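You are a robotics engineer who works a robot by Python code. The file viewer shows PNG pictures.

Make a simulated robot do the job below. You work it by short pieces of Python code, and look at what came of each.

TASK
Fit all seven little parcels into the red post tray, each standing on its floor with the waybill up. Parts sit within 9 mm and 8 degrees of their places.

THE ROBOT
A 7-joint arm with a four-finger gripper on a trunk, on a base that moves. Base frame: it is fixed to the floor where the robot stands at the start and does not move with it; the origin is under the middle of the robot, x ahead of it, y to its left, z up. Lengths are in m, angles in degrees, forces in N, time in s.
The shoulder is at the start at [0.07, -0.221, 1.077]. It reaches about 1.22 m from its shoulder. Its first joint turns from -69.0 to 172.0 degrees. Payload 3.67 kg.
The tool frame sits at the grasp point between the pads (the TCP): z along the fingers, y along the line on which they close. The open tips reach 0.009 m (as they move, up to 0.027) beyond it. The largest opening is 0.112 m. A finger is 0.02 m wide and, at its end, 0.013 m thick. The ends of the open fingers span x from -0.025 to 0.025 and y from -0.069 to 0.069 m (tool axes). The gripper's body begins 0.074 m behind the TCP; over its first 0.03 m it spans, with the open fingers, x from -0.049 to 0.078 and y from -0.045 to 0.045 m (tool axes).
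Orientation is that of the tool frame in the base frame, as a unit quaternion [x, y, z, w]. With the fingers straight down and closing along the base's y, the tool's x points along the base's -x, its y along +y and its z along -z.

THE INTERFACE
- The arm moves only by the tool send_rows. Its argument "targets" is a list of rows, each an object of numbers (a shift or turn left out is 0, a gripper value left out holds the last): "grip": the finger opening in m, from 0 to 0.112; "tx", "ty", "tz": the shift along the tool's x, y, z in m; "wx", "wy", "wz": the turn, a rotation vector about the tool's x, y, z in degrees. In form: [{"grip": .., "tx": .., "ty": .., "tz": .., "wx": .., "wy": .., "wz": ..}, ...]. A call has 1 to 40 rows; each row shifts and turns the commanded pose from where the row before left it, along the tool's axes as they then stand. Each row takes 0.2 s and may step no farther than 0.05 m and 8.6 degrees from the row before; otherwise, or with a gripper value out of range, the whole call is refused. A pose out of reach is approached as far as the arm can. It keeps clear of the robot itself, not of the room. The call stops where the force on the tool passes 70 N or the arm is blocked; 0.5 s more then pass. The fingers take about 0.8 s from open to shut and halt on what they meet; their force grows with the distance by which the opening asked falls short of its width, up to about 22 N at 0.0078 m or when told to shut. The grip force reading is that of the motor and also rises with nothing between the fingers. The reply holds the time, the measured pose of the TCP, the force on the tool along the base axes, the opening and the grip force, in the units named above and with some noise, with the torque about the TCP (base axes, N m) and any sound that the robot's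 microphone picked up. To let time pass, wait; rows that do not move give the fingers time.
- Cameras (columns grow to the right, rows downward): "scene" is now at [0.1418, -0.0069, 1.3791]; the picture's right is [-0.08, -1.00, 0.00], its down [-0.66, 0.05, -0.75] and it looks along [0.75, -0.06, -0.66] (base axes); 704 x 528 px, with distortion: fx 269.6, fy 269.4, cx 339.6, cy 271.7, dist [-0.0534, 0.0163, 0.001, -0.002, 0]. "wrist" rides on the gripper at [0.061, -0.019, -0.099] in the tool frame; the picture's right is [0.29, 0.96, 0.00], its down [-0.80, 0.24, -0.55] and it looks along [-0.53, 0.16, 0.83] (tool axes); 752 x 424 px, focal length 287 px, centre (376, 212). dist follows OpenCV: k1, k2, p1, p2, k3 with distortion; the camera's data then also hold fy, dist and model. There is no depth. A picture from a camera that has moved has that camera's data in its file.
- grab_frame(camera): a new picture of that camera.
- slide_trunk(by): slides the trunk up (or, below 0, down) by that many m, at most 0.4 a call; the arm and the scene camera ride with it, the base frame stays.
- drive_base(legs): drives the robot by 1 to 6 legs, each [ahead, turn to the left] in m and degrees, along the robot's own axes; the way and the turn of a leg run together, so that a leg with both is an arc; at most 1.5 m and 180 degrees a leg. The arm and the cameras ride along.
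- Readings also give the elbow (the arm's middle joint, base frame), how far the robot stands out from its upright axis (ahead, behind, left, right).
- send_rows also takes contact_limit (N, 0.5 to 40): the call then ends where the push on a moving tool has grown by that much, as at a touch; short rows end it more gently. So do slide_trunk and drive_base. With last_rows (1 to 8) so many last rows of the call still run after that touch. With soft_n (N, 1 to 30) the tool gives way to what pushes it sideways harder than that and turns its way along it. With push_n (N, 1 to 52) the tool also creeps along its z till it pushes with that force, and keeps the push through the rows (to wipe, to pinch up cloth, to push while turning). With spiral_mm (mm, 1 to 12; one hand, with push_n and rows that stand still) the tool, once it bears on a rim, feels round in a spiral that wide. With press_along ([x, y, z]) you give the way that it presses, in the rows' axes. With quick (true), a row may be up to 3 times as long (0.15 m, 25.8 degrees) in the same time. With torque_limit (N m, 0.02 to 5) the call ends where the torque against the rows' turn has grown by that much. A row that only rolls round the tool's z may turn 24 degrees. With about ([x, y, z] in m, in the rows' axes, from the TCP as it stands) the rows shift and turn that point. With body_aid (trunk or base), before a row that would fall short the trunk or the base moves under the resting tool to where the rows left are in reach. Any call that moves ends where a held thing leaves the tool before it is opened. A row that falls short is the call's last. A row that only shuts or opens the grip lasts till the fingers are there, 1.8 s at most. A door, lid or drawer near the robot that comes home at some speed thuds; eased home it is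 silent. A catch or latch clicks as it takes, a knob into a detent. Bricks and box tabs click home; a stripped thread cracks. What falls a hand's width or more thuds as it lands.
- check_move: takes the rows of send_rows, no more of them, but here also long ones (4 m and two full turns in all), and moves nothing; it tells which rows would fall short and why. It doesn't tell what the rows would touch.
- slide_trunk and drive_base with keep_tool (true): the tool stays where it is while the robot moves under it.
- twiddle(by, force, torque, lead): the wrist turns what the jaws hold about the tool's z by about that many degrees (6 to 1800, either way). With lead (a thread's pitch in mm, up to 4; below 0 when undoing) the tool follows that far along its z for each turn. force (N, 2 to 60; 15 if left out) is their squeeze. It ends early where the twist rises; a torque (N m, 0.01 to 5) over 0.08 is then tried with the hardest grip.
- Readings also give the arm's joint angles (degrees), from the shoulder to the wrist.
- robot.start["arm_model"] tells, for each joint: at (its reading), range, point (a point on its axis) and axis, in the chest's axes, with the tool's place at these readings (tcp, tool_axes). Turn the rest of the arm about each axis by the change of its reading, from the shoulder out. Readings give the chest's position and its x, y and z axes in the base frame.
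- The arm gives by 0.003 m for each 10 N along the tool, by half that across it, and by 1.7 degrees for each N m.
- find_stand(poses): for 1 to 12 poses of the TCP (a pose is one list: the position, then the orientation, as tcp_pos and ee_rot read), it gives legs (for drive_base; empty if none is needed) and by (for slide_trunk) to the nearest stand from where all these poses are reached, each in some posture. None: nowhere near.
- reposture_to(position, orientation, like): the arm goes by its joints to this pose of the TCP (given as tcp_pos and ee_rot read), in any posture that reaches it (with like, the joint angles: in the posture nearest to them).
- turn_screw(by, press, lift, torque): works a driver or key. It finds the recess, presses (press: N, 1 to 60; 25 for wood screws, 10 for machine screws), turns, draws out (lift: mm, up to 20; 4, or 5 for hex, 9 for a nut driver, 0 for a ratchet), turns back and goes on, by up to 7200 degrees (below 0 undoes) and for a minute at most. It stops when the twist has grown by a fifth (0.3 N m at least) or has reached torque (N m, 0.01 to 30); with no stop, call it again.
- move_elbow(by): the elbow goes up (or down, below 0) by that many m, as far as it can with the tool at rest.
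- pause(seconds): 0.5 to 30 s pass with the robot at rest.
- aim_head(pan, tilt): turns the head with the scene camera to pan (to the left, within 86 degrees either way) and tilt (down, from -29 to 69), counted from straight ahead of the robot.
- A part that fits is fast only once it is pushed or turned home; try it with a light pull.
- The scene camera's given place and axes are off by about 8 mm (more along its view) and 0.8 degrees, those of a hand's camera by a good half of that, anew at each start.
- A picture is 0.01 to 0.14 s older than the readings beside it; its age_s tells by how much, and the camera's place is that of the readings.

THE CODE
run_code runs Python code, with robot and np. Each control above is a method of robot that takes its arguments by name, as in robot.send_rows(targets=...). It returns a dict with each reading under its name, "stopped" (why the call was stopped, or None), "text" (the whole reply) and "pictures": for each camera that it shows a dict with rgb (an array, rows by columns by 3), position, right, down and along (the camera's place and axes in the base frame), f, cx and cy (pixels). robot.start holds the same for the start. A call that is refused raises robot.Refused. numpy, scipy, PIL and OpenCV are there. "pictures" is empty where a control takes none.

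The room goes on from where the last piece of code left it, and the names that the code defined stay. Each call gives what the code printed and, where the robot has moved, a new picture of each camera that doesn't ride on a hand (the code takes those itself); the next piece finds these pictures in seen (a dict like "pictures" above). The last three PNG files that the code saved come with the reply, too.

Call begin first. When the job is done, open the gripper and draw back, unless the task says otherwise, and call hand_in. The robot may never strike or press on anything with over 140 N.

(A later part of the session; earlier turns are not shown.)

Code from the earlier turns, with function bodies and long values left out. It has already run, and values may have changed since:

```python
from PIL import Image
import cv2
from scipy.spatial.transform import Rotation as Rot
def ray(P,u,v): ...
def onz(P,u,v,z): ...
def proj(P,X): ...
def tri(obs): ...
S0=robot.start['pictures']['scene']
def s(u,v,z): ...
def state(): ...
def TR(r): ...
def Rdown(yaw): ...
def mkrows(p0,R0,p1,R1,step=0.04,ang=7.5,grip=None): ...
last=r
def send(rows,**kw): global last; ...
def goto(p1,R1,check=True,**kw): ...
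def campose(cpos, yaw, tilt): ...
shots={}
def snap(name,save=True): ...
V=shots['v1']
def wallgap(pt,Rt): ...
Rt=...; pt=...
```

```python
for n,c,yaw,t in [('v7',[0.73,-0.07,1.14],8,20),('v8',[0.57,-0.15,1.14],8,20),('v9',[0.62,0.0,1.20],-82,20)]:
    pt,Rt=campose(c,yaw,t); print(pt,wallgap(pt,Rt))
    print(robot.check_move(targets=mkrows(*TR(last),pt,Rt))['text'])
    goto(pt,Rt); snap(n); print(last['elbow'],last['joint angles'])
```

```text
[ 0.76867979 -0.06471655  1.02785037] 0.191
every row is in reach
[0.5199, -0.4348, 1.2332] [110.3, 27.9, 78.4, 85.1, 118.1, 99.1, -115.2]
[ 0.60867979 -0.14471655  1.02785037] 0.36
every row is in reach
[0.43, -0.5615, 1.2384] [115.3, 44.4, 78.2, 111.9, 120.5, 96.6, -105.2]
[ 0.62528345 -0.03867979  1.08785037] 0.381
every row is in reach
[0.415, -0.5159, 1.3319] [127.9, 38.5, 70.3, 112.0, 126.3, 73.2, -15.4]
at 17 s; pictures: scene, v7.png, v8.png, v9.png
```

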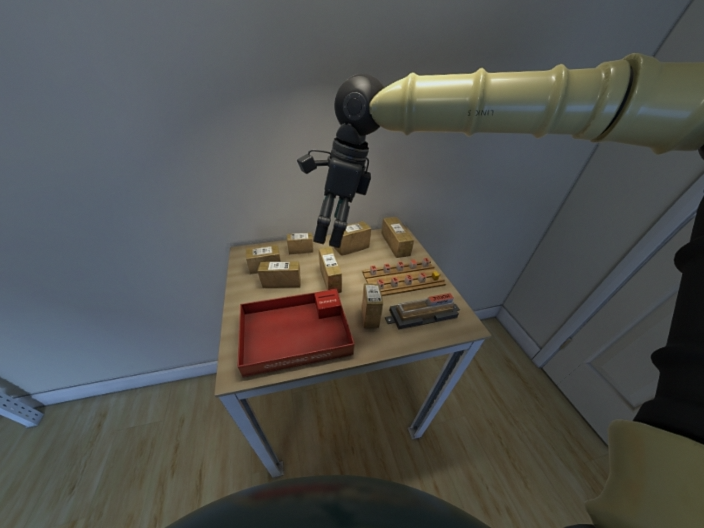

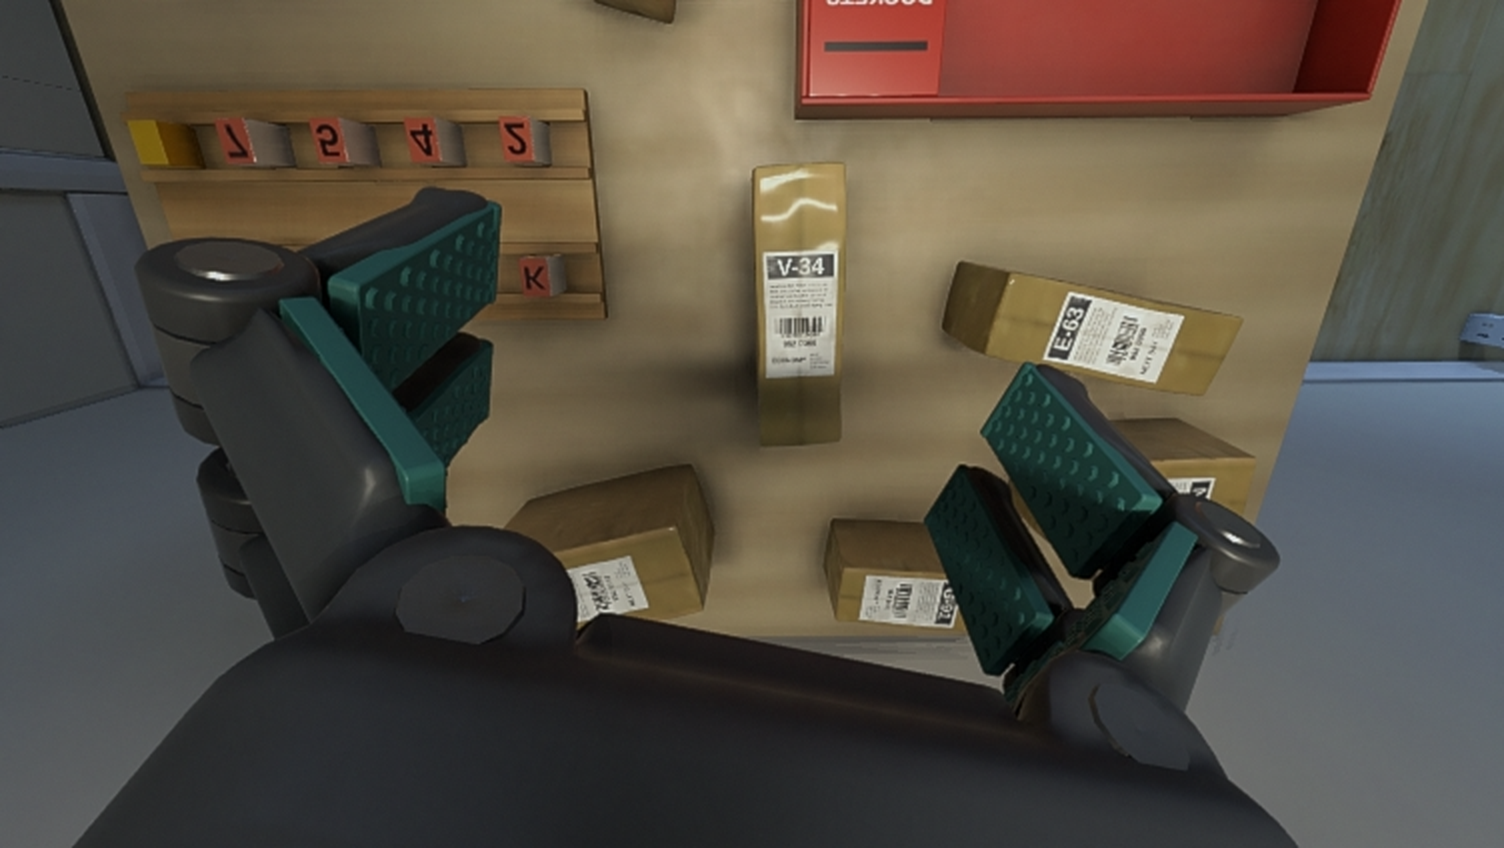

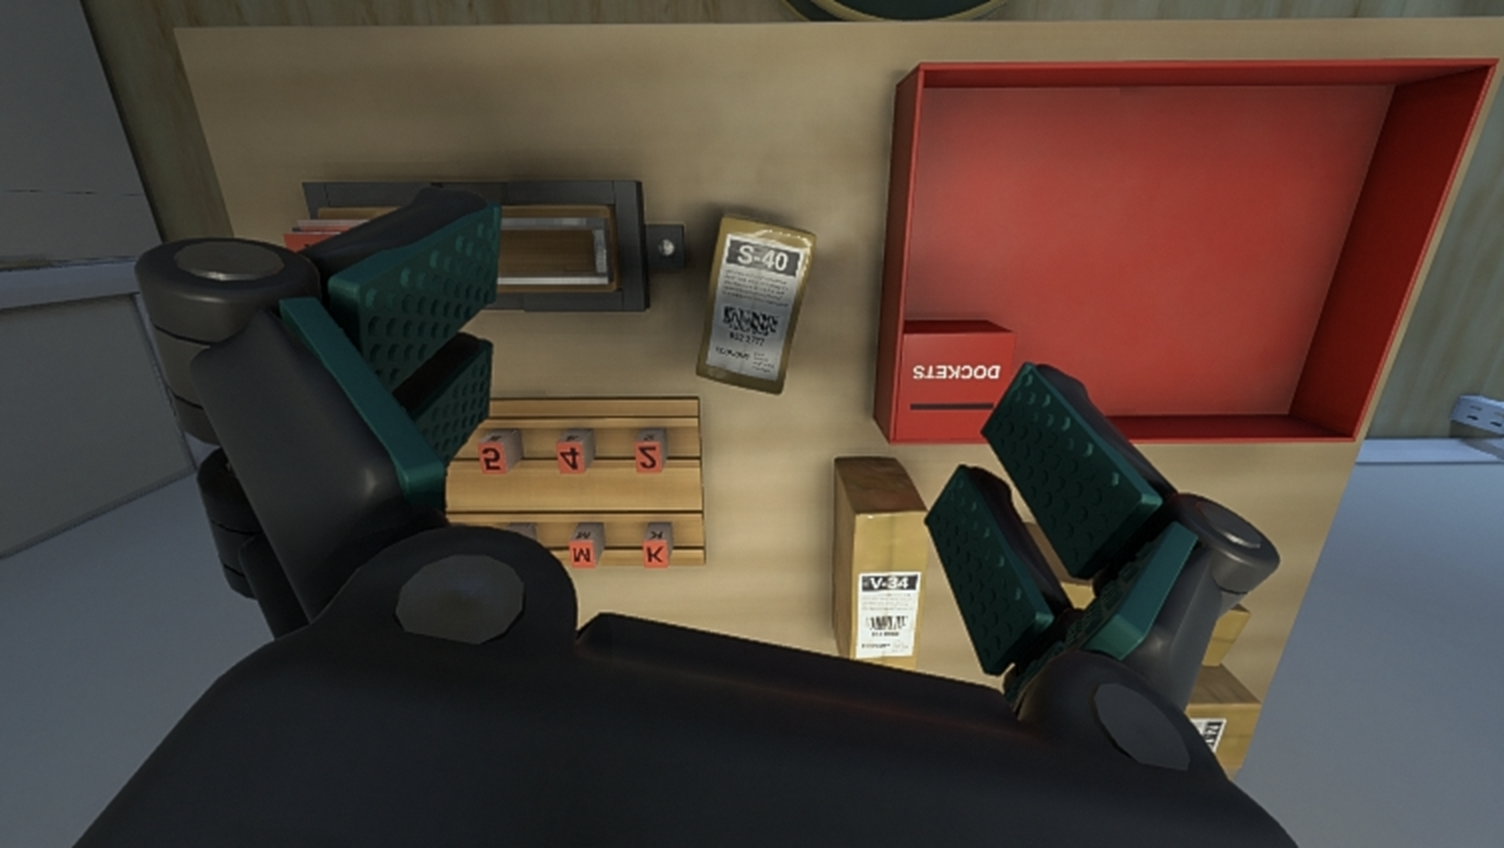

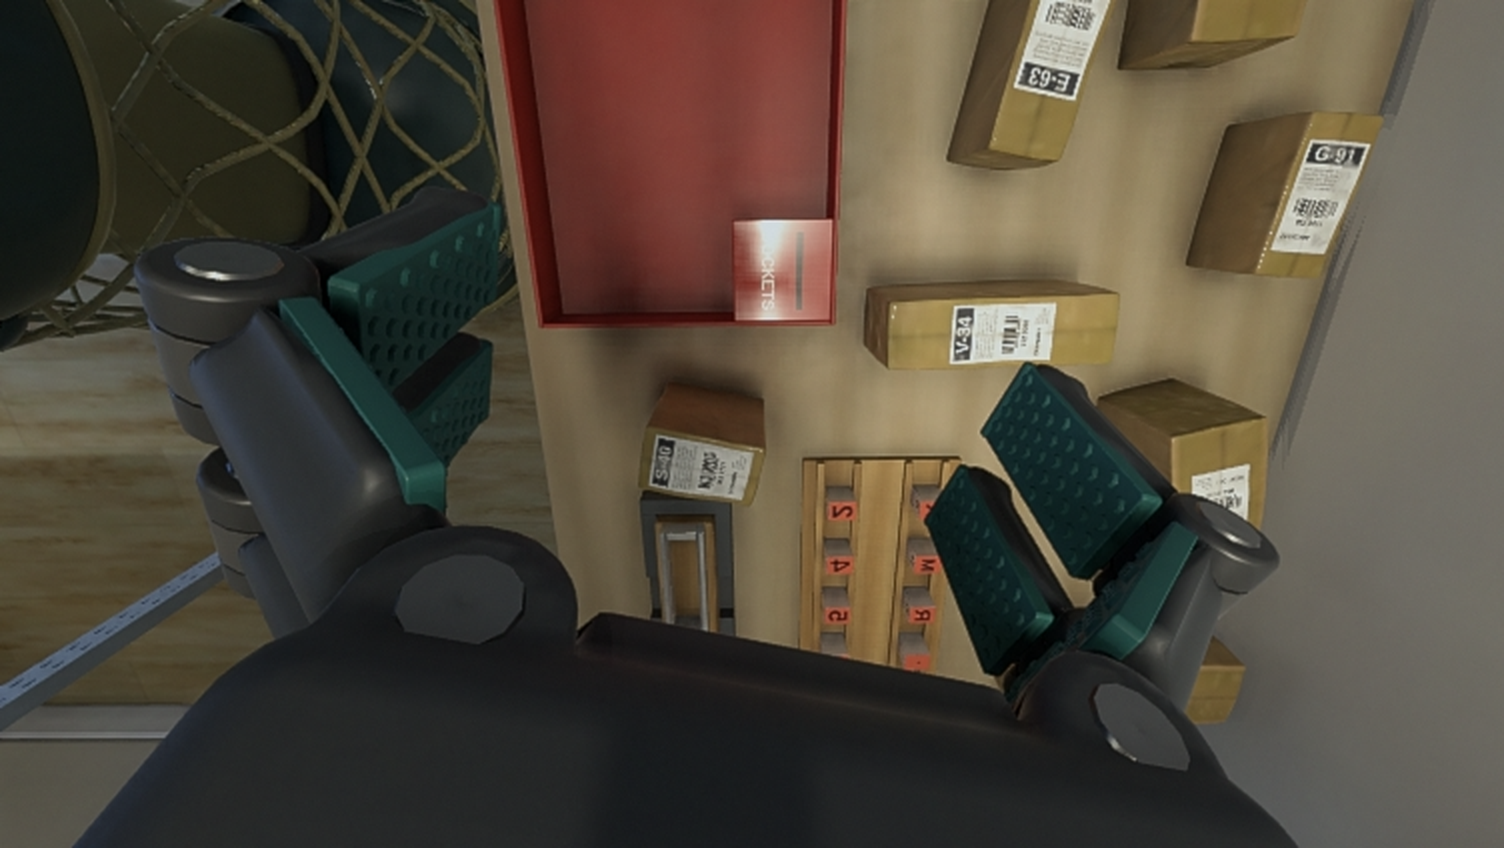

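```python
from scipy.optimize import least_squares
OBS={
'E':"v1 nrt 731 541,v1 nlt 928 549,v1 flt 920 607,v1 frt 731 600,v1 nrb 735 494,v1 nlb 897 501,v3 nrt 599 131,v3 nlt 861 183,v3 flt 838 275,v3 frt 592 226,v7 nrt 1010 271,v7 nlt 1243 318,v7 flt 1205 394,v7 frt 985 353,v7 nrb 958 261,v7 frb 942 330,v4 frb 829 46,v4 flb 1045 97,v4 flt 1129 77,v9 nrt 988 150,v9 frt 1058 161,v9 nrb 947 160",
'N':"v3 nrt 720 357,v3 nlt 923 352,v3 flt 918 457,v3 frt 722 458,v3 nrb 726 339,v3 nlb 893 335,v4 nrt 963 181,v4 nlt 1194 178,v4 flt 1160 304,v4 frt 949 305,v4 nrb 925 177,v4 frb 914 283,v5 nrt 1322 174,v5 frt 1275 298,v5 nrb 1219 168,v5 frb 1187 274,v9 nrb 1119 69,v9 nrt 1190 42,v9 frt 1296 36",
'G':"v3 nrt 505 485,v3 nlt 664 497,v3 flt 660 558,v3 nrb 542 450,v3 nlb 679 457,v4 nrt 702 335,v4 nlt 872 346,v4 flt 861 416,v4 frt 701 404,v4 nrb 712 305,v4 nlb 856 314,v5 nrt 1017 329,v5 nlt 1183 340,v5 flt 1153 410,v5 nrb 978 300,v5 frb 961 360,v6 nrt 1279 349,v6 nlt 1429 360,v6 flt 1392 427,v6 frt 1247 415,v6 nrb 1206 320,v6 frb 1177 377,v9 nrt 1256 274,v9 frt 1322 278,v9 nlt 1311 112,v9 flt 1383 116,v9 nrb 1187 264,v9 nlb 1227 125",
'A':"v5 nrt 592 315,v5 nlt 842 252,v5 flt 861 366,v5 frt 631 417,v5 nlb 826 227,v6 nrt 904 336,v6 nlt 1156 278,v6 flt 1150 385,v6 frt 919 432,v6 nrb 874 296,v6 nlb 1070 250,v7 nlt 676 527,v7 flt 703 611,v7 nlb 692 464,v7 flb 714 530,v3 nrt 64 472,v3 frt 121 571,v9 nlt 1170 436,v9 flt 1266 418,v9 nlb 1098 398,v9 flb 1173 379",
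'W':"v6 nrt 627 157,v6 nlt 751 155,v6 flt 746 466,v6 frt 647 466,v4 nlt 18 124,v4 flt 176 462,v4 frt 76 461,v4 nlb 168 127,v5 nrt 271 123,v5 nlt 394 123,v5 nlb 471 127,v5 flb 519 410,v5 flt 472 457",
'V':"v7 nrt 754 167,v7 nlt 846 163,v7 flt 841 441,v7 frt 760 445,v3 nrt 299 8,v3 nlt 396 4,v3 nlb 477 65,v3 flb 513 314,v4 frt 574 147,v4 flt 673 145,v4 flb 690 143,v5 frt 954 143,v5 flt 1056 136,v5 frb 911 143,v6 frt 1278 180,v6 flt 1373 174,v6 frb 1168 173,v8 nrt 853 514,v8 nrb 835 458,v8 nlb 895 457,v9 nrt 888 368,v9 nlt 889 301,v9 flt 1119 293,v9 frt 1114 361,v9 nlb 867 288,v9 nrb 865 341,v9 flb 1058 280,v1 nrt 516 499,v1 nlt 581 487,v1 nrb 556 457,v1 nlb 611 449",
'S':"v8 nrt 722 215,v8 nlt 817 233,v8 flt 781 394,v8 frt 696 375,v9 nlt 645 428,v9 flt 763 452,v9 frt 752 505,v9 nrt 638 484,v9 nlb 668 383,v9 flb 764 399,v2 nrt 100 194,v2 nlt 220 213,v2 frt 122 386",
'TO':"v1 nrt 471 91,v1 nlt 981 3,v1 flt 993 369,v1 frt 556 433,v2 nrt 408 27,v2 nlt 1078 24,v2 frt 472 472,v8 nrt 919 63,v8 nlt 1498 58,v8 flt 1356 441,v8 frt 890 442,v8 nrb 897 85,v8 frb 874 417,v7 frt 801 104,v7 flt 1370 99,v7 frb 795 118,v9 nrt 540 327,v9 frt 836 325",
'TI':"v1 nrt 509 114,v1 nlt 948 41,v1 flt 964 356,v2 nrt 466 68,v2 nlt 1024 66,v8 nlt 1394 85,v8 flt 1289 414,v8 nrt 922 87,v9 nrt 561 314",
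'D':"v1 flt 656 413,v1 nrt 535 328,v2 nlt 597 335,v2 flt 603 467,v8 nrt 903 334,v8 nlt 1013 332,v9 nlt 734 221,v9 flt 832 220,v9 nrt 735 320",
}
init=dict(E=[.75,.12,-3,.04,.12,.88],N=[.83,.18,8,.05,.1,.88],G=[.91,.07,3,.04,.08,.88],A=[.91,-.11,22,.06,.12,.88],W=[.92,-.27,8,.16,.05,.88],V=[.76,-.04,8,.14,.04,.88],S=[.6,-.12,0,.07,.04,.88],TO=[.56,.07,8,.19,.27,.855],TI=[.56,.07,8,.18,.26,.815],D=[.64,-.02,8,.06,.06,.855])
names=list(OBS)
def corner(b,c,zt):
    a=np.radians(b[2]); du=(b[3]/2)*(1 if c[0]=='f' else -1); dv=(b[4]/2)*(1 if c[1]=='l' else -1)
    return np.array([b[0]+du*np.cos(a)-dv*np.sin(a),b[1]+du*np.sin(a)+dv*np.cos(a),b[5] if c[2]=='t' else zt])
def fixcam(P,he):
    Rc=np.stack([P['right'],P['down'],P['along']],1)
    R2=Rc@Rot.from_rotvec(he[3:6]).as_matrix()
    return dict(P,position=P['position']+Rc@he[:3],right=R2[:,0],down=R2[:,1],along=R2[:,2])
ol=[(n,)+tuple(o.split()) for n in names for o in OBS[n].split(',')]
def res(x):
    he=x[:6];zt=x[6];B={n:x[7+6*i:13+6*i] for i,n in enumerate(names)}
    C={k:fixcam(shots[k],he) for k in shots}
    out=[proj(C[v],corner(B[n],c,zt))[0]-np.array([float(a),float(b)])/2 for n,v,c,a,b in ol]
    return np.concatenate(out+[he[:3]/0.005*0.5,he[3:]/0.008*0.5])
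x0=np.concatenate([np.zeros(6),[.81]]+[init[n] for n in names])
sol=least_squares(res,x0,loss='soft_l1',x_scale='jac')
x=sol.x;HE=x[:6];ZT=x[6];B={n:x[7+6*i:13+6*i].copy() for i,n in enumerate(names)}
print(HE[:3],np.degrees(HE[3:]),ZT, np.sqrt(np.mean(sol.fun**2)))
for n in names: print(n,np.round(B[n],4),'h',round(B[n][5]-ZT,4))
e=sol.fun[:-6].reshape(-1,2)
for o,ee in zip(ol,e):
    if np.linalg.norm(ee)>1.8: print(o,ee.round(1))
```

```text
[ 0.00120809  0.00177792 -0.00647815] [ 0.08658303  0.04903729 -0.24580554] 0.804219935692347 0.9648168775951675
E [ 0.759   0.1062 -2.1772  0.0392  0.1141  0.8746] h 0.0704
N [0.8456 0.1664 9.6003 0.054  0.0995 0.8661] h 0.0619
G [0.9287 0.0521 4.309  0.0383 0.0837 0.8612] h 0.057
A [ 0.9318 -0.1309 22.0883  0.053   0.1138  0.8844] h 0.0802
W [ 0.9459 -0.2952  7.6374  0.1583  0.0541  0.8705] h 0.0663
V [ 0.7705 -0.0426 10.2979  0.1296  0.0393  0.8767] h 0.0724
S [ 0.6076 -0.143  -2.7401  0.0694  0.0392  0.8968] h 0.0926
TO [0.5676 0.0585 8.66   0.1845 0.2598 0.849 ] h 0.0448
TI [0.5677 0.058  8.6007 0.1778 0.2509 0.8115] h 0.0073
D [ 0.6416 -0.0292  8.5187  0.0597  0.0585  0.8466] h 0.0423
('E', 'v7', 'frb', '942', '330') [-1.4 -1.2]
('E', 'v4', 'frb', '829', '46') [-1.5 -1.1]
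('G', 'v6', 'nlt', '1429', '360') [2.1 0.8]
('A', 'v5', 'nrt', '592', '315') [-1.9 -0.8]
('A', 'v5', 'nlb', '826', '227') [-2.9 -0.4]
('A', 'v7', 'flt', '703', '611') [ 0.8 -1.8]
('A', 'v3', 'nrt', '64', '472') [-0.1  2.1]
('W', 'v5', 'nrt', '271', '123') [-5.1 -0.8]
('W', 'v5', 'nlb', '471', '127') [-2.9 -0. ]
('W', 'v5', 'flb', '519', '410') [-0.7 -1.7]
('V', 'v4', 'frt', '574', '147') [ 2.3 -0.1]
('V', 'v5', 'flt', '1056', '136') [-2.6 -0.2]
('V', 'v6', 'flt', '1373', '174') [-2.   1.6]
('S', 'v9', 'nrt', '638', '484') [-0.8  2.1]
('S', 'v2', 'nrt', '100', '194') [ 0.3 -1.9]
('TO', 'v2', 'nlt', '1078', '24') [ 2.6 -0.4]
('TI', 'v8', 'nrt', '922', '87') [-7.7  1.7]
('D', 'v2', 'nlt', '597', '335') [-1.1  3.5]
at 17 s; pictures: none, as the robot has not moved
```

```python
PC=dict(E=(3,8),N=(4,7),G=(3,6),A=(4,8),W=(4,11),V=(3,9),S=(3,5))
NU,NV=12,17
g=np.full((NU,NV),'.');g[8:,:4]='#'   # u: near->far, v: right->left
sols=[]
def rec(rem,pl):
    e=np.argwhere(g=='.')
    if not len(e): sols.append((g.copy(),dict(pl)));return
    i,j=e[0]
    for n in rem:
        for a,b in (PC[n],PC[n][::-1]):
            if i+a<=NU and j+b<=NV and (g[i:i+a,j:j+b]=='.').all():
                g[i:i+a,j:j+b]=n;pl[n]=(int(i),int(j),a,b);rec([m for m in rem if m!=n],pl);g[i:i+a,j:j+b]='.';del pl[n]
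rec(list(PC),{})
print(len(sols))
for G_,pl in sols:
    print(pl); print('\n'.join(''.join(r[::-1]) for r in G_[::-1]));print()
```

```text
1
{'E': (0, 0, 8, 3), 'W': (0, 3, 4, 11), 'V': (0, 14, 9, 3), 'A': (4, 3, 4, 8), 'S': (4, 11, 5, 3), 'N': (8, 4, 4, 7), 'G': (9, 11, 3, 6)}
GGGGGGNNNNNNN####
GGGGGGNNNNNNN####
GGGGGGNNNNNNN####
VVVSSSNNNNNNN####
VVVSSSAAAAAAAAEEE
VVVSSSAAAAAAAAEEE
VVVSSSAAAAAAAAEEE
VVVSSSAAAAAAAAEEE
VVVWWWWWWWWWWWEEE
VVVWWWWWWWWWWWEEE
VVVWWWWWWWWWWWEEE
VVVWWWWWWWWWWWEEE
at 17 s; pictures: none, as the robot has not moved
```

```python
def settle(t=0.5):
    global last
    last=robot.pause(seconds=t); return last
def snap2(n,save=True):
    settle(); return snap(n,save)
print(last['tcp_pos'],settle()['tcp_pos'])
for n,c,yaw,t in [('c1',[0.555,0.10,1.12],-82,12),('c2',[0.52,0.03,1.13],-172+16,14),('c3',[0.565,0.12,1.09],-82,28),('c4',[0.50,0.04,1.09],8,30),('c5',[0.59,0.05,1.13],8,8),('c6',[0.60,-0.02,1.12],50,14)]:
    pt,Rt=campose(c,yaw,t)
    ck=robot.check_move(targets=mkrows(*TR(last),pt,Rt))['text']
    if 'every row' not in ck: print(n,ck); continue
    goto(pt,Rt); a=last['tcp_pos']; snap2(n,False); print(n,pt.round(4),a,last['tcp_pos'],last['joint angles'])
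def sheet(ns,fn='a.png',cols=2):
    ims=[shots[n]['rgb'] for n in ns if n in shots]
    while len(ims)%cols: ims.append(np.zeros_like(ims[0]))
    Image.fromarray(np.vstack([np.hstack(ims[i:i+cols]) for i in range(0,len(ims),cols)])).save(fn)
sheet(['c1','c2','c3','c4','c5','c6'])
```

```text
[0.6244, -0.0379, 1.0891] [0.6246, -0.038, 1.0888]
c1 [0.5581 0.0772 1.0035] [0.5586, 0.0764, 1.0028] [0.5591, 0.0765, 1.0027] [122.7, 31.2, 70.0, 120.4, 121.1, 54.7, -3.0]
c2 [0.4952 0.0191 1.0144] [0.4941, 0.0183, 1.0148] [0.4933, 0.0195, 1.0135] [150.0, 23.5, 53.0, 136.8, 107.3, 44.5, 88.7]
c3 [0.5724 0.0662 0.9844] [0.574, 0.0668, 0.9843] [0.5743, 0.0656, 0.9842] [126.0, 24.0, 66.2, 116.8, 119.1, 64.8, -0.8]
c4 [0.5574 0.0479 0.9863] [0.558, 0.048, 0.9862] [0.5581, 0.0482, 0.9862] [116.0, 26.3, 77.7, 117.0, 114.6, 80.7, -85.5]
c5 [0.6047 0.0519 1.0122] [0.6041, 0.0518, 1.0132] [0.6041, 0.0517, 1.0129] [111.0, 22.3, 79.0, 99.3, 132.2, 94.9, -97.4]
c6 [6.1750e-01 7.0000e-04 1.0044e+00] [0.617, 0.0014, 1.0046] [0.6172, 0.0011, 1.0044] [112.5, 23.9, 78.7, 104.3, 118.4, 101.3, -135.8]
at 32 s; pictures: scene, a.png
```

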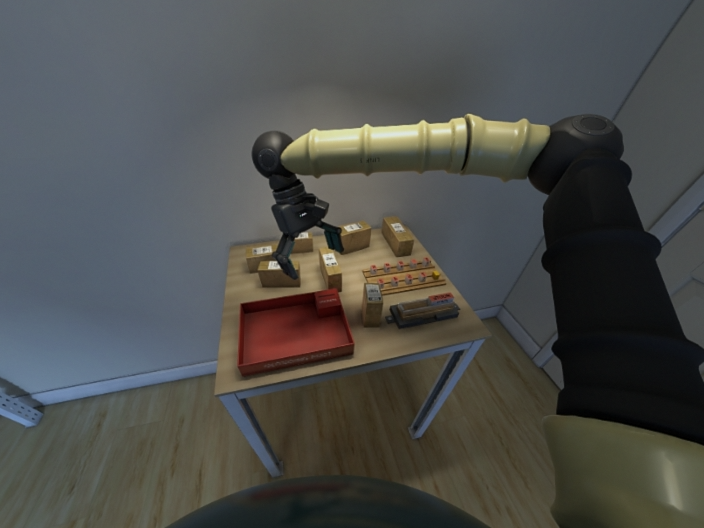

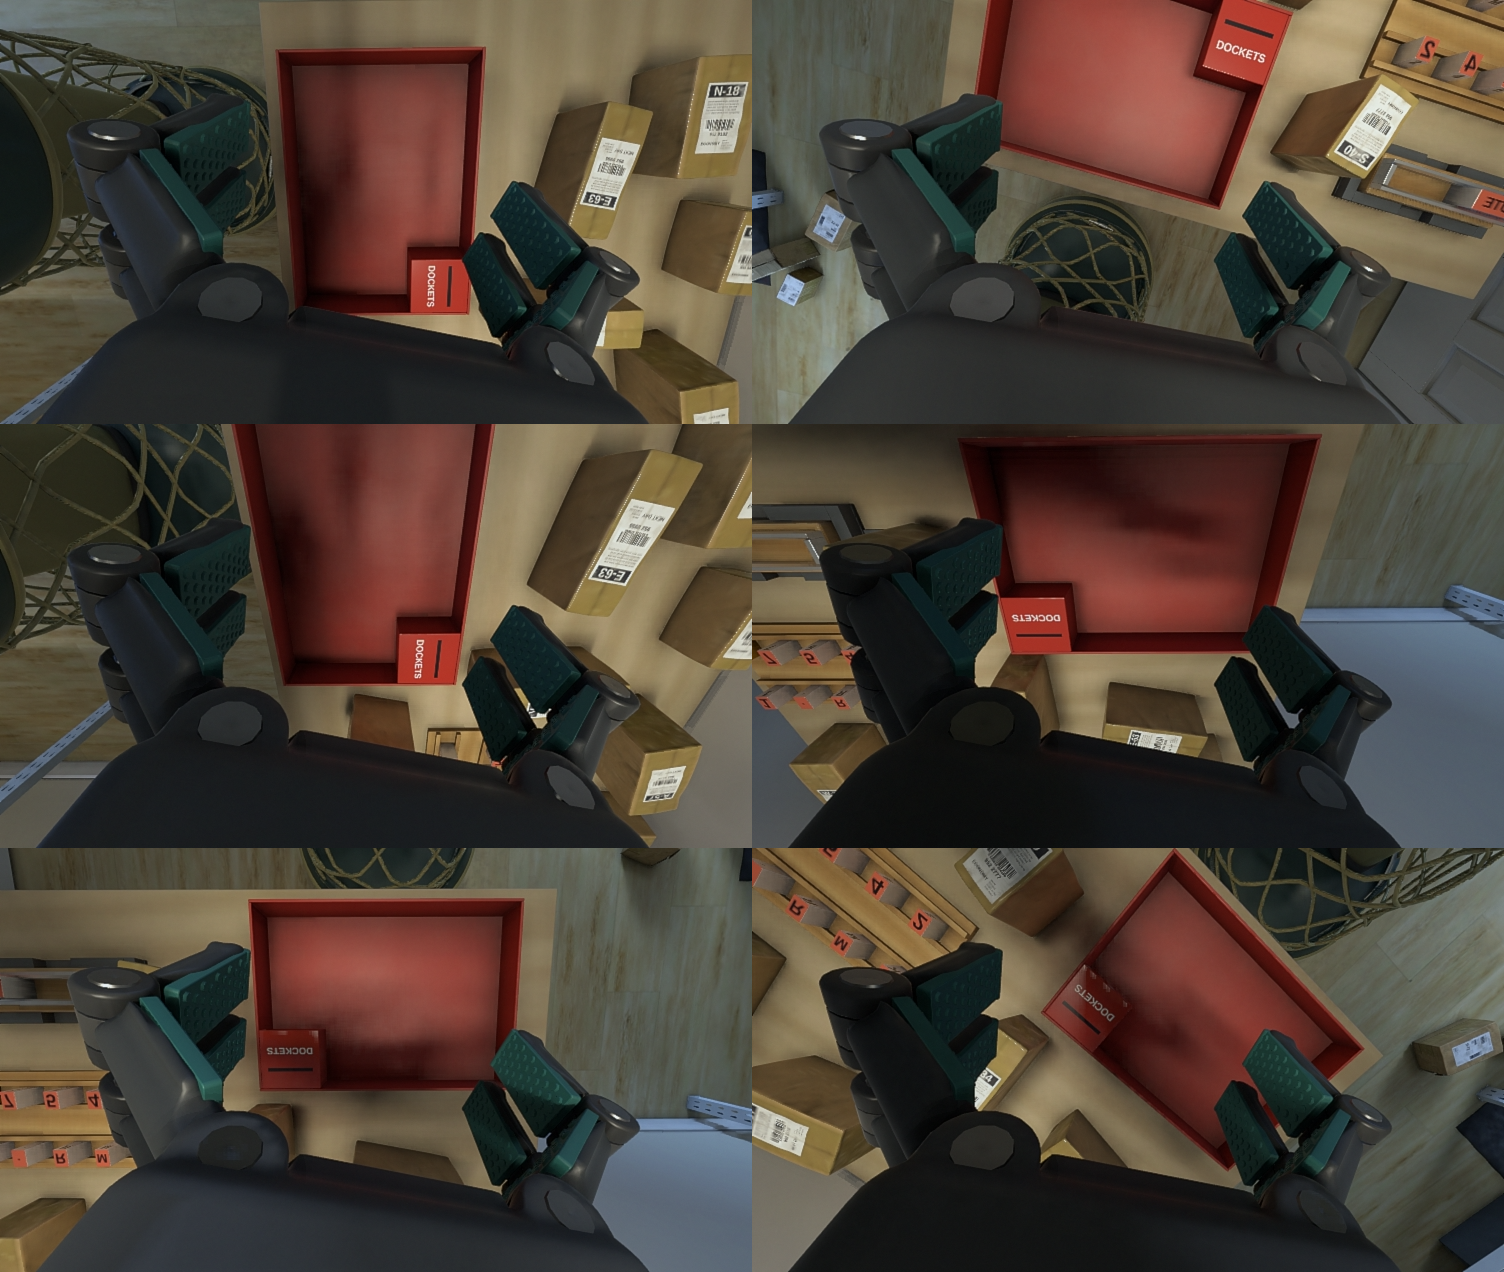

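```python
from scipy.ndimage import map_coordinates, gaussian_filter
poly=np.array([(70,848),(230,680),(272,640),(235,600),(195,480),(200,445),(165,410),(130,265),(170,235),(290,240),(410,195),(430,180),(480,188),(505,205),(502,305),(496,420),(452,470),(450,520),(540,535),(580,590),(600,608),(1000,682),(980,672),(918,520),(960,460),(985,460),(975,430),(1025,358),(1060,365),(1175,490),(1250,505),(1285,560),(1220,625),(1195,715),(1300,848)])/2
MASK=np.zeros((424,752),np.uint8);cv2.fillPoly(MASK,[poly.astype(np.int32)],1);MASK=cv2.dilate(MASK,np.ones((11,11),np.uint8))
def feat_red(P):
    im=P['rgb'].astype(float); return (im[...,0]-im[...,1])/(im[...,0]+im[...,1]+10)
def edgepts(C,F,X0,X1,Xin,sign,n=25,rng=3.5,thr=0.03,mask=MASK):
    # edge X0-X1; Xin a 3D point on the inner side; sign=+1: F falls going outward
    a,b,c=proj(C,np.array([X0,X1,Xin])); t=(b-a)/np.linalg.norm(b-a); nn=np.array([-t[1],t[0]])
    if (c-a)@nn>0: nn=-nn
    out=[];ss=np.arange(-rng-1,rng+1.01,0.25)
    for f in np.linspace(0.06,0.94,n):
        q=proj(C,X0+(X1-X0)*f)[0]
        if not(6<q[0]<746 and 6<q[1]<418) or (mask is not None and mask[int(q[1]),int(q[0])]): continue
        pr=np.mean([map_coordinates(F,[q[1]-.5+nn[1]*ss+k*t[1],q[0]-.5+nn[0]*ss+k*t[0]],order=3,prefilter=False) for k in(-2,-1,0,1,2)],0)
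        gr=-np.gradient(pr,ss); gr=gr*sign if sign else np.abs(gr)
        i=4+np.argmax(gr[4:-4])
        if gr[i]<thr or i in(4,len(ss)-5): continue
        d=0.5*(gr[i-1]-gr[i+1])/(gr[i-1]-2*gr[i]+gr[i+1]-1e-12)
        out.append(q+nn*(ss[i]+0.25*d))
    return np.array(out).reshape(-1,2)
def linedist(C,X0,X1,pts):
    a,b=proj(C,np.array([X0,X1])); t=(b-a)/np.linalg.norm(b-a); return (pts-a)@np.array([-t[1],t[0]])
EDG=[('nr','nl'),('nl','fl'),('fl','fr'),('fr','nr')]
def inside(b,p):
    a=np.radians(b[2]);d=np.array(p[:2])-b[:2]; return np.array([d[0]*np.cos(a)+d[1]*np.sin(a),-d[0]*np.sin(a)+d[1]*np.cos(a)])
vs=['c1','c2','c3','c4','c5','c6','v1','v2','v9','v8','v7']
he=HE.copy();T=B['TO'].copy();zt=ZT
for it in range(3):
    data=[]
    for v in vs:
        C=fixcam(shots[v],he);F=feat_red(C);l=inside(T,C['position'])
        for (c0,c1),outside in zip(EDG,[l[0]<-T[3]/2,l[1]>T[4]/2,l[0]>T[3]/2,l[1]<-T[4]/2]):
            z='b' if outside else 't'
            pts=edgepts(C,F,corner(T,c0+z,zt),corner(T,c1+z,zt),np.r_[T[:2],T[5] if z=='t' else zt],1)
            if len(pts)>3: data.append((v,c0+z,c1+z,pts))
    def res2(x):
        C={v:fixcam(shots[v],x[:6]) for v in vs}
        return np.concatenate([linedist(C[v],corner(x[6:12],a,x[12]),corner(x[6:12],b,x[12]),pts)*(1 if v[0]=='c' else .5) for v,a,b,pts in data]+[x[:3]/0.005,x[3:6]/0.008])
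    so=least_squares(res2,np.r_[he,T,zt],loss='soft_l1',f_scale=.5,x_scale='jac');he=so.x[:6];T=so.x[6:12];zt=so.x[12]
    print(he[:3].round(4),np.degrees(he[3:]).round(2),T.round(4),round(zt,4),np.sqrt(np.mean(so.fun**2)).round(2))
for v,a,b,pts in data:
    d=linedist(fixcam(shots[v],he),corner(T,a,zt),corner(T,b,zt),pts);print(v,a,b,len(pts),d.mean().round(2),d.std().round(2))
```

```text
[ 0.0019  0.0042 -0.0028] [ 0.64  0.01 -0.3 ] [0.5676 0.0583 8.7351 0.1837 0.2585 0.8447] 0.798 0.92
[ 0.0022  0.0022 -0.0018] [ 0.47 -0.14 -0.39] [0.5672 0.0577 8.729  0.1836 0.257  0.8431] 0.7935 0.93
[ 0.0023  0.0022 -0.002 ] [ 0.47 -0.16 -0.41] [0.5672 0.0576 8.7088 0.1838 0.2573 0.843 ] 0.7944 0.94
c1 nrt nlt 23 0.11 0.92
c1 nlt flt 25 -0.1 0.89
c1 flt frt 16 0.77 0.06
c1 frt nrt 12 0.28 0.94
c2 nrt nlt 22 0.21 1.29
c2 nlt flt 10 0.22 0.11
c2 frt nrt 25 -0.02 1.4
c3 nrt nlt 19 0.64 1.07
c3 flt frt 23 -0.75 0.95
c3 frt nrt 25 -0.12 0.29
c4 nrt nlt 25 -0.0 0.25
c4 nlt flt 18 -0.92 0.87
c4 flt frt 20 -0.43 1.0
c4 frt nrt 9 -2.34 0.49
c5 nrt nlt 25 -0.36 1.36
c5 nlt flt 16 -0.3 0.07
c5 flt frt 21 0.51 0.86
c5 frt nrt 14 -0.3 1.02
c6 nrt nlt 25 0.73 1.4
c6 nlt flt 4 0.59 0.07
c6 flt frt 25 -0.58 1.08
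c6 frt nrt 25 -0.47 1.42
v1 nrt nlt 24 0.75 1.27
v1 nlt flt 25 0.14 0.08
v1 flt frt 25 0.05 0.86
v1 frt nrt 19 -0.49 0.87
v2 nrt nlt 25 -0.07 1.59
v2 nlt flt 17 1.66 0.03
v2 flt frt 22 0.44 0.59
v2 frt nrt 6 -0.52 0.06
v9 nrt nlt 17 1.56 0.11
v9 flt frt 16 0.55 0.91
v9 frt nrt 25 0.72 1.06
v8 nrt nlt 25 -1.76 0.12
v8 nlt flt 25 0.23 0.33
v8 flt frt 14 1.62 0.87
v8 frb nrb 25 0.34 0.15
v7 nlt flt 4 -1.11 0.06
v7 flb frb 25 -0.54 0.23
v7 frb nrb 6 1.64 0.11
at 32 s; pictures: none, as the robot has not moved
```

```python
def feat_g(P): return -P['rgb'][...,1].astype(float)/100
he=HE.copy();T=B['TO'].copy();zt=ZT
def fit_tray():
    global he,T,zt,data
    for it in range(3):
        data=[]
        for v in vs:
            C=fixcam(shots[v],he);F=feat_g(C);l=inside(T,C['position'])
            for (c0,c1),outside in zip(EDG,[l[0]<-T[3]/2,l[1]>T[4]/2,l[0]>T[3]/2,l[1]<-T[4]/2]):
                z='b' if outside else 't'
                pts=edgepts(C,F,corner(T,c0+z,zt),corner(T,c1+z,zt),np.r_[T[:2],T[5] if z=='t' else zt],1,rng=4)
                if len(pts)>6: data.append((v,c0+z,c1+z,pts))
        so=least_squares(res2,np.r_[he,T,zt],loss='soft_l1',f_scale=.5,x_scale='jac');he=so.x[:6];T=so.x[6:12];zt=so.x[12]
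        print(he[:3].round(4),np.degrees(he[3:]).round(2),T.round(4),round(zt,4),np.sqrt(np.mean(so.fun**2)).round(2))
fit_tray()
for v,a,b,pts in data:
    d=linedist(fixcam(shots[v],he),corner(T,a,zt),corner(T,b,zt),pts);print(v,a,b,len(pts),d.mean().round(2),d.std().round(2),end=' | ')
def overlay(C,segs,box,k=4,fn='a.png',pts=None):
    im=np.array(Image.fromarray(C['rgb']).crop(box).resize(((box[2]-box[0])*k,(box[3]-box[1])*k),Image.BICUBIC))
    for X0,X1 in segs:
        a,b=(proj(C,np.array([X0,X1]))-box[:2])*k-.5
        cv2.line(im,tuple((a*16).astype(int)),tuple((b*16).astype(int)),(0,255,255),1,cv2.LINE_AA,4)
    if pts is not None:
        for q in pts: cv2.circle(im,tuple((((q-box[:2])*k-.5)*16).astype(int)),24,(0,255,0),-1,cv2.LINE_AA,4)
    if fn: Image.fromarray(im).save(fn)
    return im
def topsegs(b,z='t'): return [(corner(b,c0+z,zt),corner(b,c1+z,zt)) for c0,c1 in EDG]
overlay(fixcam(shots['c5'],he),topsegs(T),(230,30,540,260),5,pts=np.vstack([d[3] for d in data if d[0]=='c5']));
```

```text
[ 0.003   0.0023 -0.0024] [ 0.38 -0.17 -0.37] [0.5678 0.0584 8.7685 0.1841 0.2594 0.8446] 0.7968 1.09
[0.0024 0.0015 0.0008] [ 0.39 -0.08 -0.4 ] [0.5678 0.058  8.9003 0.1829 0.2574 0.8431] 0.7899 1.05
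[0.0025 0.0009 0.0006] [ 0.31 -0.13 -0.34] [0.5678 0.058  8.7851 0.1832 0.2576 0.8429] 0.79 1.05
c1 nrt nlt 23 -0.07 0.55 | c1 nlt flt 25 1.11 1.41 | c1 flt frt 16 1.07 0.77 | c1 frt nrt 11 0.18 1.07 | c2 nrt nlt 22 0.24 1.26 | c2 nlt flt 10 0.02 0.04 | c2 frt nrt 25 0.02 1.43 | c3 nrt nlt 19 0.49 0.05 | c3 flt frt 22 -0.92 1.26 | c3 frt nrt 25 -0.11 0.76 | c4 nrt nlt 15 -0.15 1.49 | c4 nlt flt 18 -2.01 0.73 | c4 flt frt 22 0.17 0.58 | c4 frt nrt 9 -0.47 0.03 | c5 nrt nlt 25 -0.88 1.51 | c5 nlt flt 16 -1.16 1.27 | c5 flt frt 21 0.66 0.83 | c5 frt nrt 13 0.17 0.92 | c6 nrt nlt 25 0.28 1.29 | c6 flt frt 25 -0.53 0.64 | c6 frt nrt 25 0.32 1.47 | v1 nrt nlt 24 -0.23 1.33 | v1 nlt flt 25 0.52 0.98 | v1 flt frt 25 -0.52 0.92 | v1 frt nrt 18 0.13 1.1 | v2 nrt nlt 25 0.15 1.42 | v2 nlt flt 17 0.41 1.18 | v2 flt frt 22 -0.54 0.69 | v9 nrt nlt 16 1.14 1.17 | v9 flt frt 16 0.62 0.78 | v9 frt nrt 25 0.2 1.12 | v8 nrt nlt 25 -1.37 0.22 | v8 nlt flt 25 0.93 1.31 | v8 flt frt 14 1.55 1.04 | v8 frb nrb 25 0.81 0.21 | v7 flb frb 25 -1.2 0.35 |
at 32 s; pictures: a.png
```

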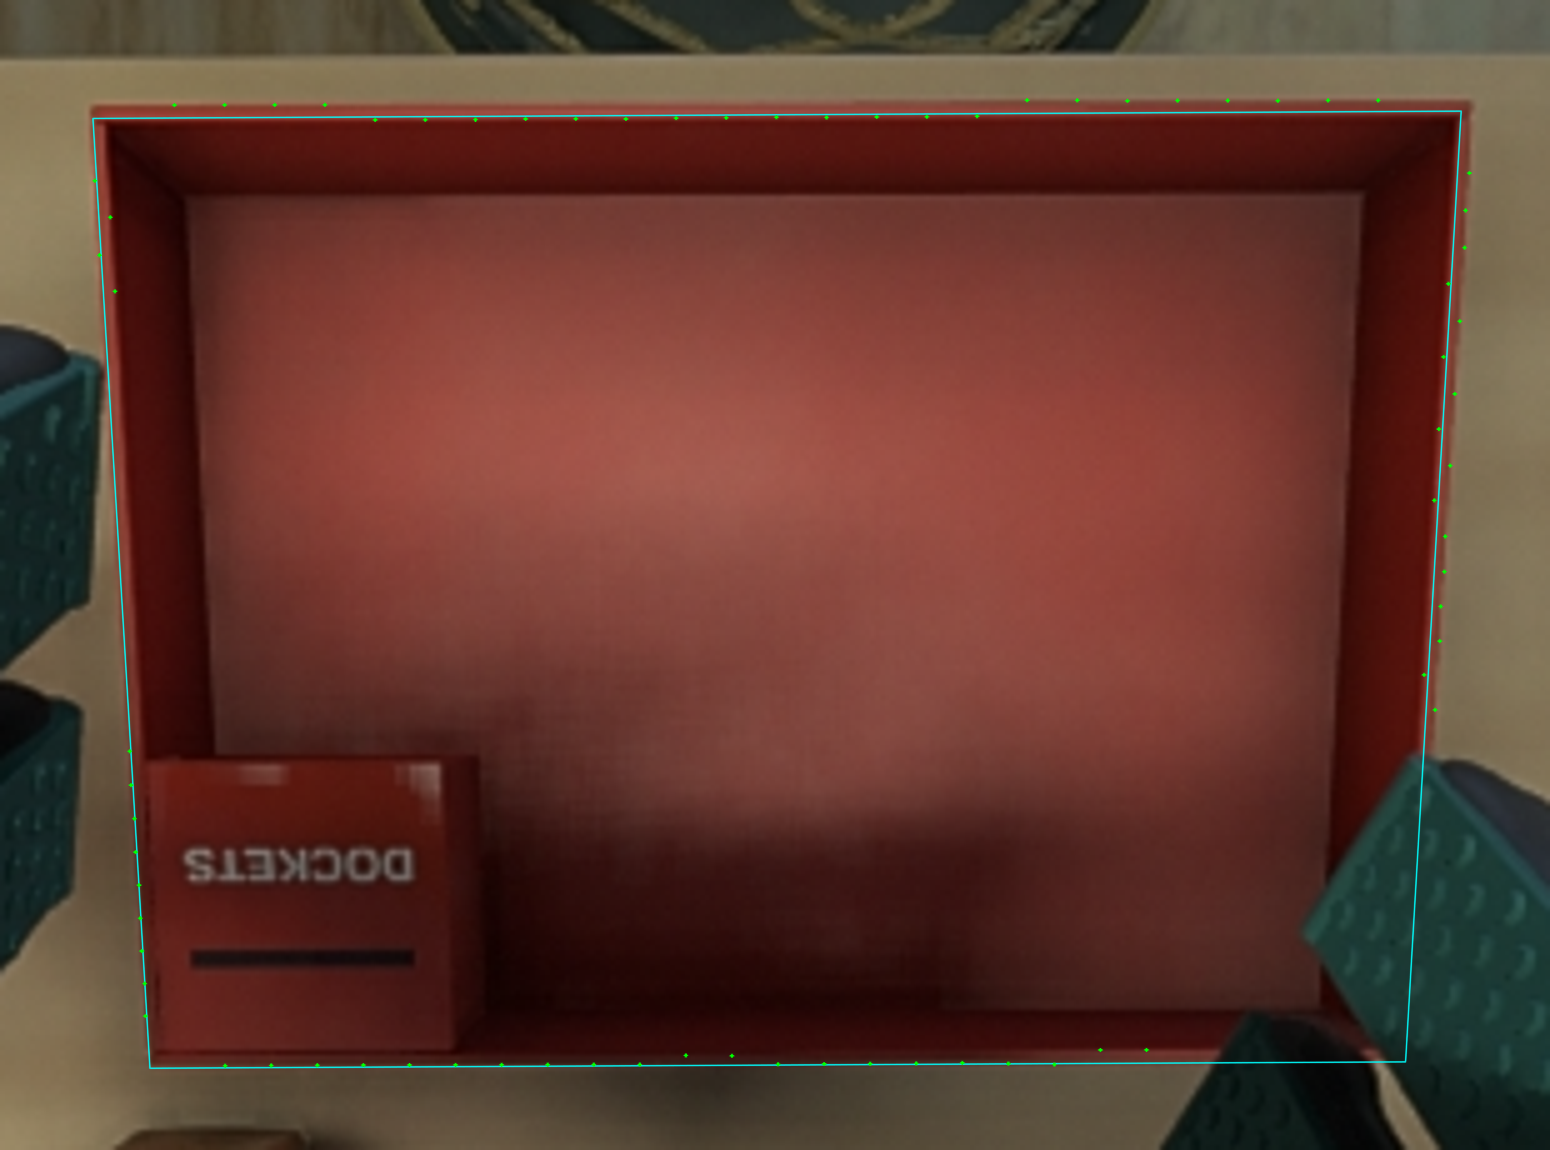

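```python
def feat_g(P):
    im=P['rgb'].astype(float); return (im[...,0]-im[...,1])/100
he=HE.copy();T=B['TO'].copy();zt=ZT
fit_tray()
for v,a,b,pts in data:
    d=linedist(fixcam(shots[v],he),corner(T,a,zt),corner(T,b,zt),pts);print(v,a,b,len(pts),d.mean().round(2),d.std().round(2),end=' | ')
overlay(fixcam(shots['c5'],he),topsegs(T),(230,30,540,260),5,pts=np.vstack([d[3] for d in data if d[0]=='c5']));
```

```text
[ 0.0013  0.001  -0.0055] [ 0.05 -0.04 -0.33] [0.5677 0.0578 8.6844 0.1859 0.2605 0.8473] 0.8063 0.37
[ 0.0013  0.001  -0.0054] [ 0.05 -0.04 -0.33] [0.5677 0.0578 8.6842 0.1859 0.2605 0.8473] 0.8062 0.37
[ 0.0013  0.001  -0.0054] [ 0.05 -0.04 -0.33] [0.5677 0.0578 8.6841 0.1859 0.2605 0.8473] 0.8062 0.37
c1 nrt nlt 23 -0.01 0.12 | c1 nlt flt 25 0.14 0.1 | c1 flt frt 16 0.3 0.05 | c1 frt nrt 11 -0.34 0.12 | c2 nrt nlt 22 -0.27 0.03 | c2 nlt flt 10 0.21 0.04 | c2 frt nrt 25 0.22 0.08 | c3 nrt nlt 19 0.67 0.12 | c3 flt frt 22 -0.61 0.08 | c3 frt nrt 25 -0.1 0.29 | c4 nrt nlt 25 -0.26 0.23 | c4 nlt flt 17 -0.32 0.11 | c4 flt frt 22 -0.15 0.09 | c4 frt nrt 9 -0.12 0.05 | c5 nrt nlt 25 -0.55 0.08 | c5 nlt flt 16 -0.31 0.06 | c5 flt frt 21 0.63 0.11 | c5 frt nrt 13 -0.02 0.2 | c6 nrt nlt 25 0.81 0.08 | c6 flt frt 25 -0.23 0.23 | c6 frt nrt 25 -0.01 0.08 | v1 nrt nlt 23 0.22 0.03 | v1 nlt flt 25 0.01 0.09 | v1 flt frt 25 -0.14 0.1 | v1 frt nrt 18 -0.49 0.15 | v2 nrt nlt 25 0.65 0.06 | v2 nlt flt 17 1.78 0.1 | v2 flt frt 22 0.31 0.11 | v9 nrt nlt 16 0.19 0.06 | v9 flt frt 16 0.45 0.1 | v9 frt nrt 25 0.62 0.16 | v8 nrt nlt 25 -0.6 0.1 | v8 nlt flt 25 -0.19 0.06 | v8 flt frt 14 0.98 0.12 | v8 frb nrb 25 0.01 0.17 | v7 flb frb 23 -0.01 0.2 |
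at 32 s; pictures: a.png
```

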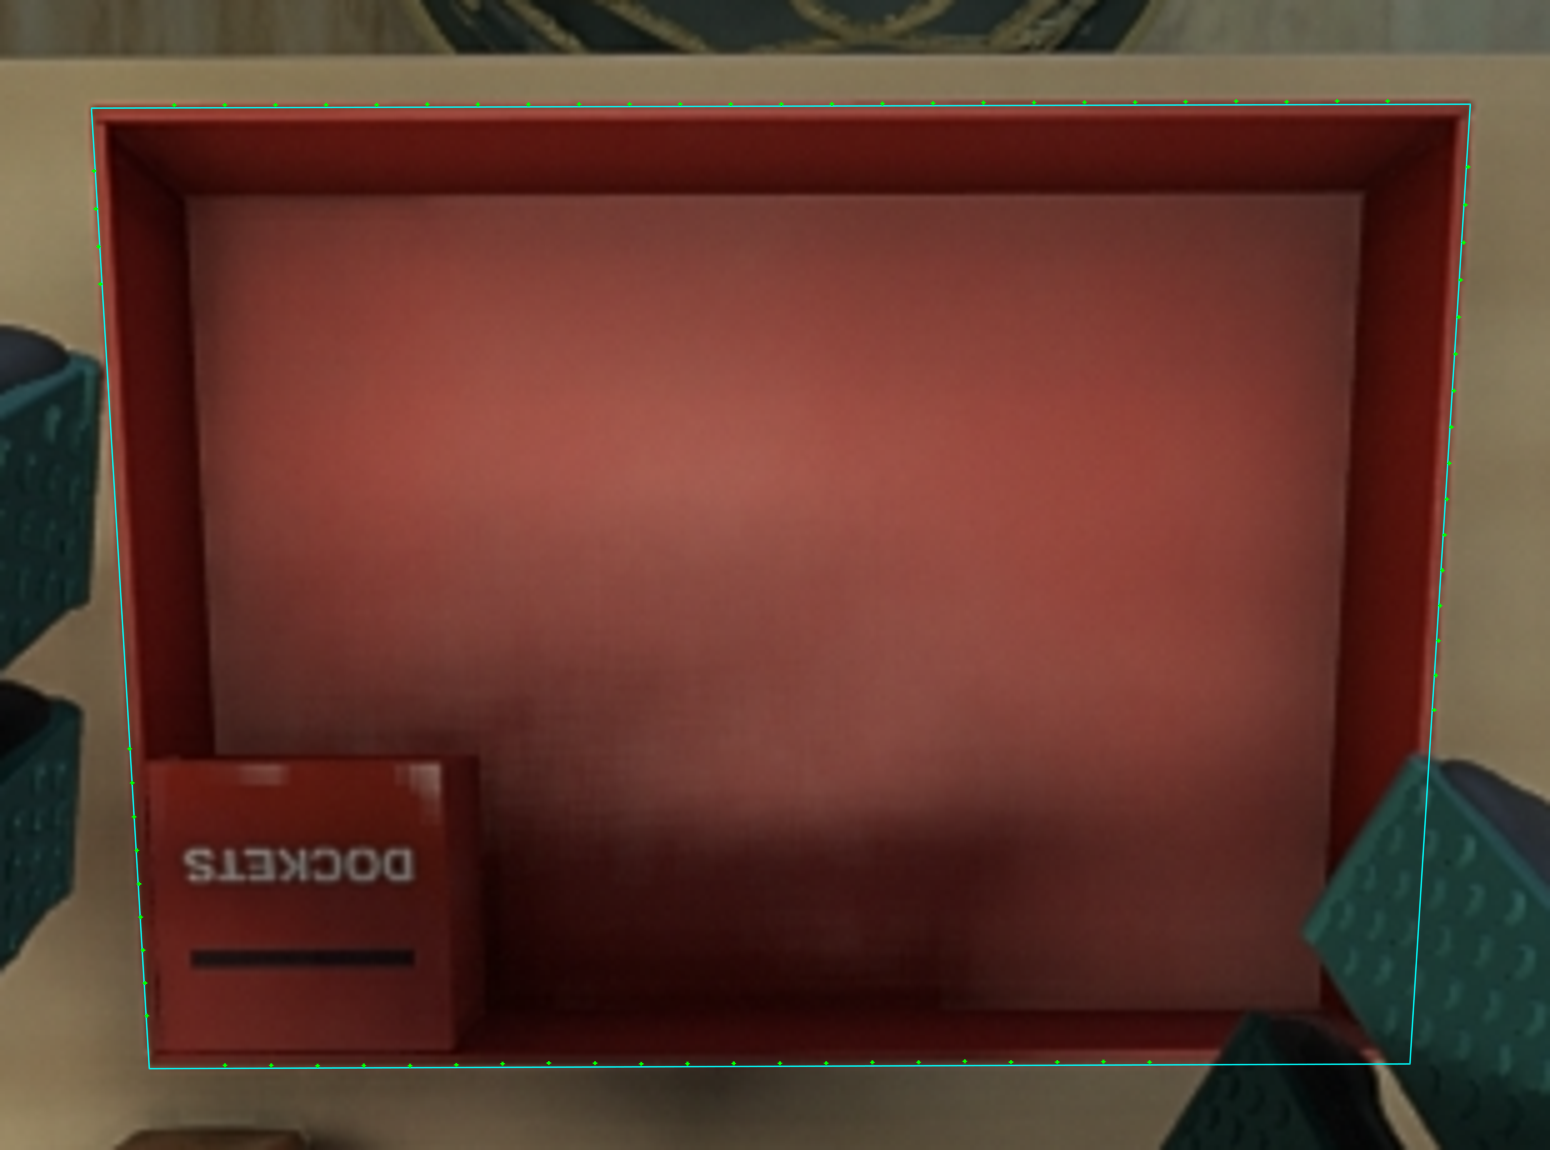

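```python
HE=he.copy();TRAY=T.copy();YAW=TRAY[2]
def tw(u,v):  # tray coords in mm from the near right inner corner
    a=np.radians(YAW);du=u/1000-.09;dv=v/1000-.1275
    return np.array([TRAY[0]+du*np.cos(a)-dv*np.sin(a),TRAY[1]+du*np.sin(a)+dv*np.cos(a)])
def grip(w,n=1):
    return send([dict(grip=float(w))]*n)
def touch(dz,lim=3,step=0.002):
    n=int(np.ceil(dz/step)); r=send([dict(tz=dz/n)]*n,contact_limit=lim); r2=settle()
    print('touch',r['tcp_pos'],r['contact_force'],'->',r2['tcp_pos'],r2['contact_force'],r2['gripper_width']); return r2
goto(np.r_[tw(80,150),0.95],Rdown(YAW),grip=0.039)
goto(np.r_[tw(80,150),0.85],Rdown(YAW))
print(settle()['text'])
touch(0.03)
goto(np.r_[tw(80,150),0.845],Rdown(YAW)); grip(0.054)
touch(0.025)
goto(np.r_[tw(80,150),0.845],Rdown(YAW)); grip(0.07)
touch(0.025)
goto(np.r_[tw(80,150),0.93],Rdown(YAW))
```

```text
t: 35.3
tcp_pos: [0.5549, 0.0775, 0.851]
ee_rot: [-0.076, 0.997, -0.001, 0.001]
contact_force: [0.1, -0.2, 0.7]
mean force: [-0.09, -0.22, 0.28]
ft_torque: [-0.03, 0.01, 0.0]
gripper_width: 0.0388
grasp_force: 0.0
joint angles: [107.6, 21.6, 71.6, 119.3, 98.9, 72.2, -95.0]
elbow: [0.5466, -0.3806, 1.2139]
trunk travel left (down, up): [-0.525, 0.315]
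robot x, y, heading: [0.0006, 0.0021, -0.1]
stands out: [0.638, 0.28, 0.3, 0.462]
chest position: [-0.0009, 0.0003, 1.0758]
chest axes: [[1.0, 0.0, -0.0002], [0.0, 1.0, 0.0003], [0.0002, -0.0003, 1.0]]
head pan, tilt: [-4.3, 41.4]
STOPPED stopped in row 11: the force on the tool changed by as much as was asked; the commanded pose now lies on the row's line, as far along as the tool got
touch [0.5546, 0.0775, 0.8334] [0.5, 0.3, 0.8] -> [0.5546, 0.0775, 0.8334] [0.7, 0.0, 0.4] 0.0388
STOPPED stopped in row 9: the force on the tool changed by as much as was asked; the commanded pose now lies on the row's line, as far along as the tool got
touch [0.5523, 0.0772, 0.8322] [0.5, 0.1, 1.8] -> [0.5523, 0.0772, 0.8322] [0.5, -0.4, 0.6] 0.0538
STOPPED stopped in row 10: the force on the tool changed by as much as was asked; the commanded pose now lies on the row's line, as far along as the tool got
touch [0.5575, 0.0795, 0.8305] [-0.3, -0.2, 2.2] -> [0.5576, 0.0794, 0.8305] [-0.3, -0.5, 0.9] 0.07
at 48 s; pictures: scene
```

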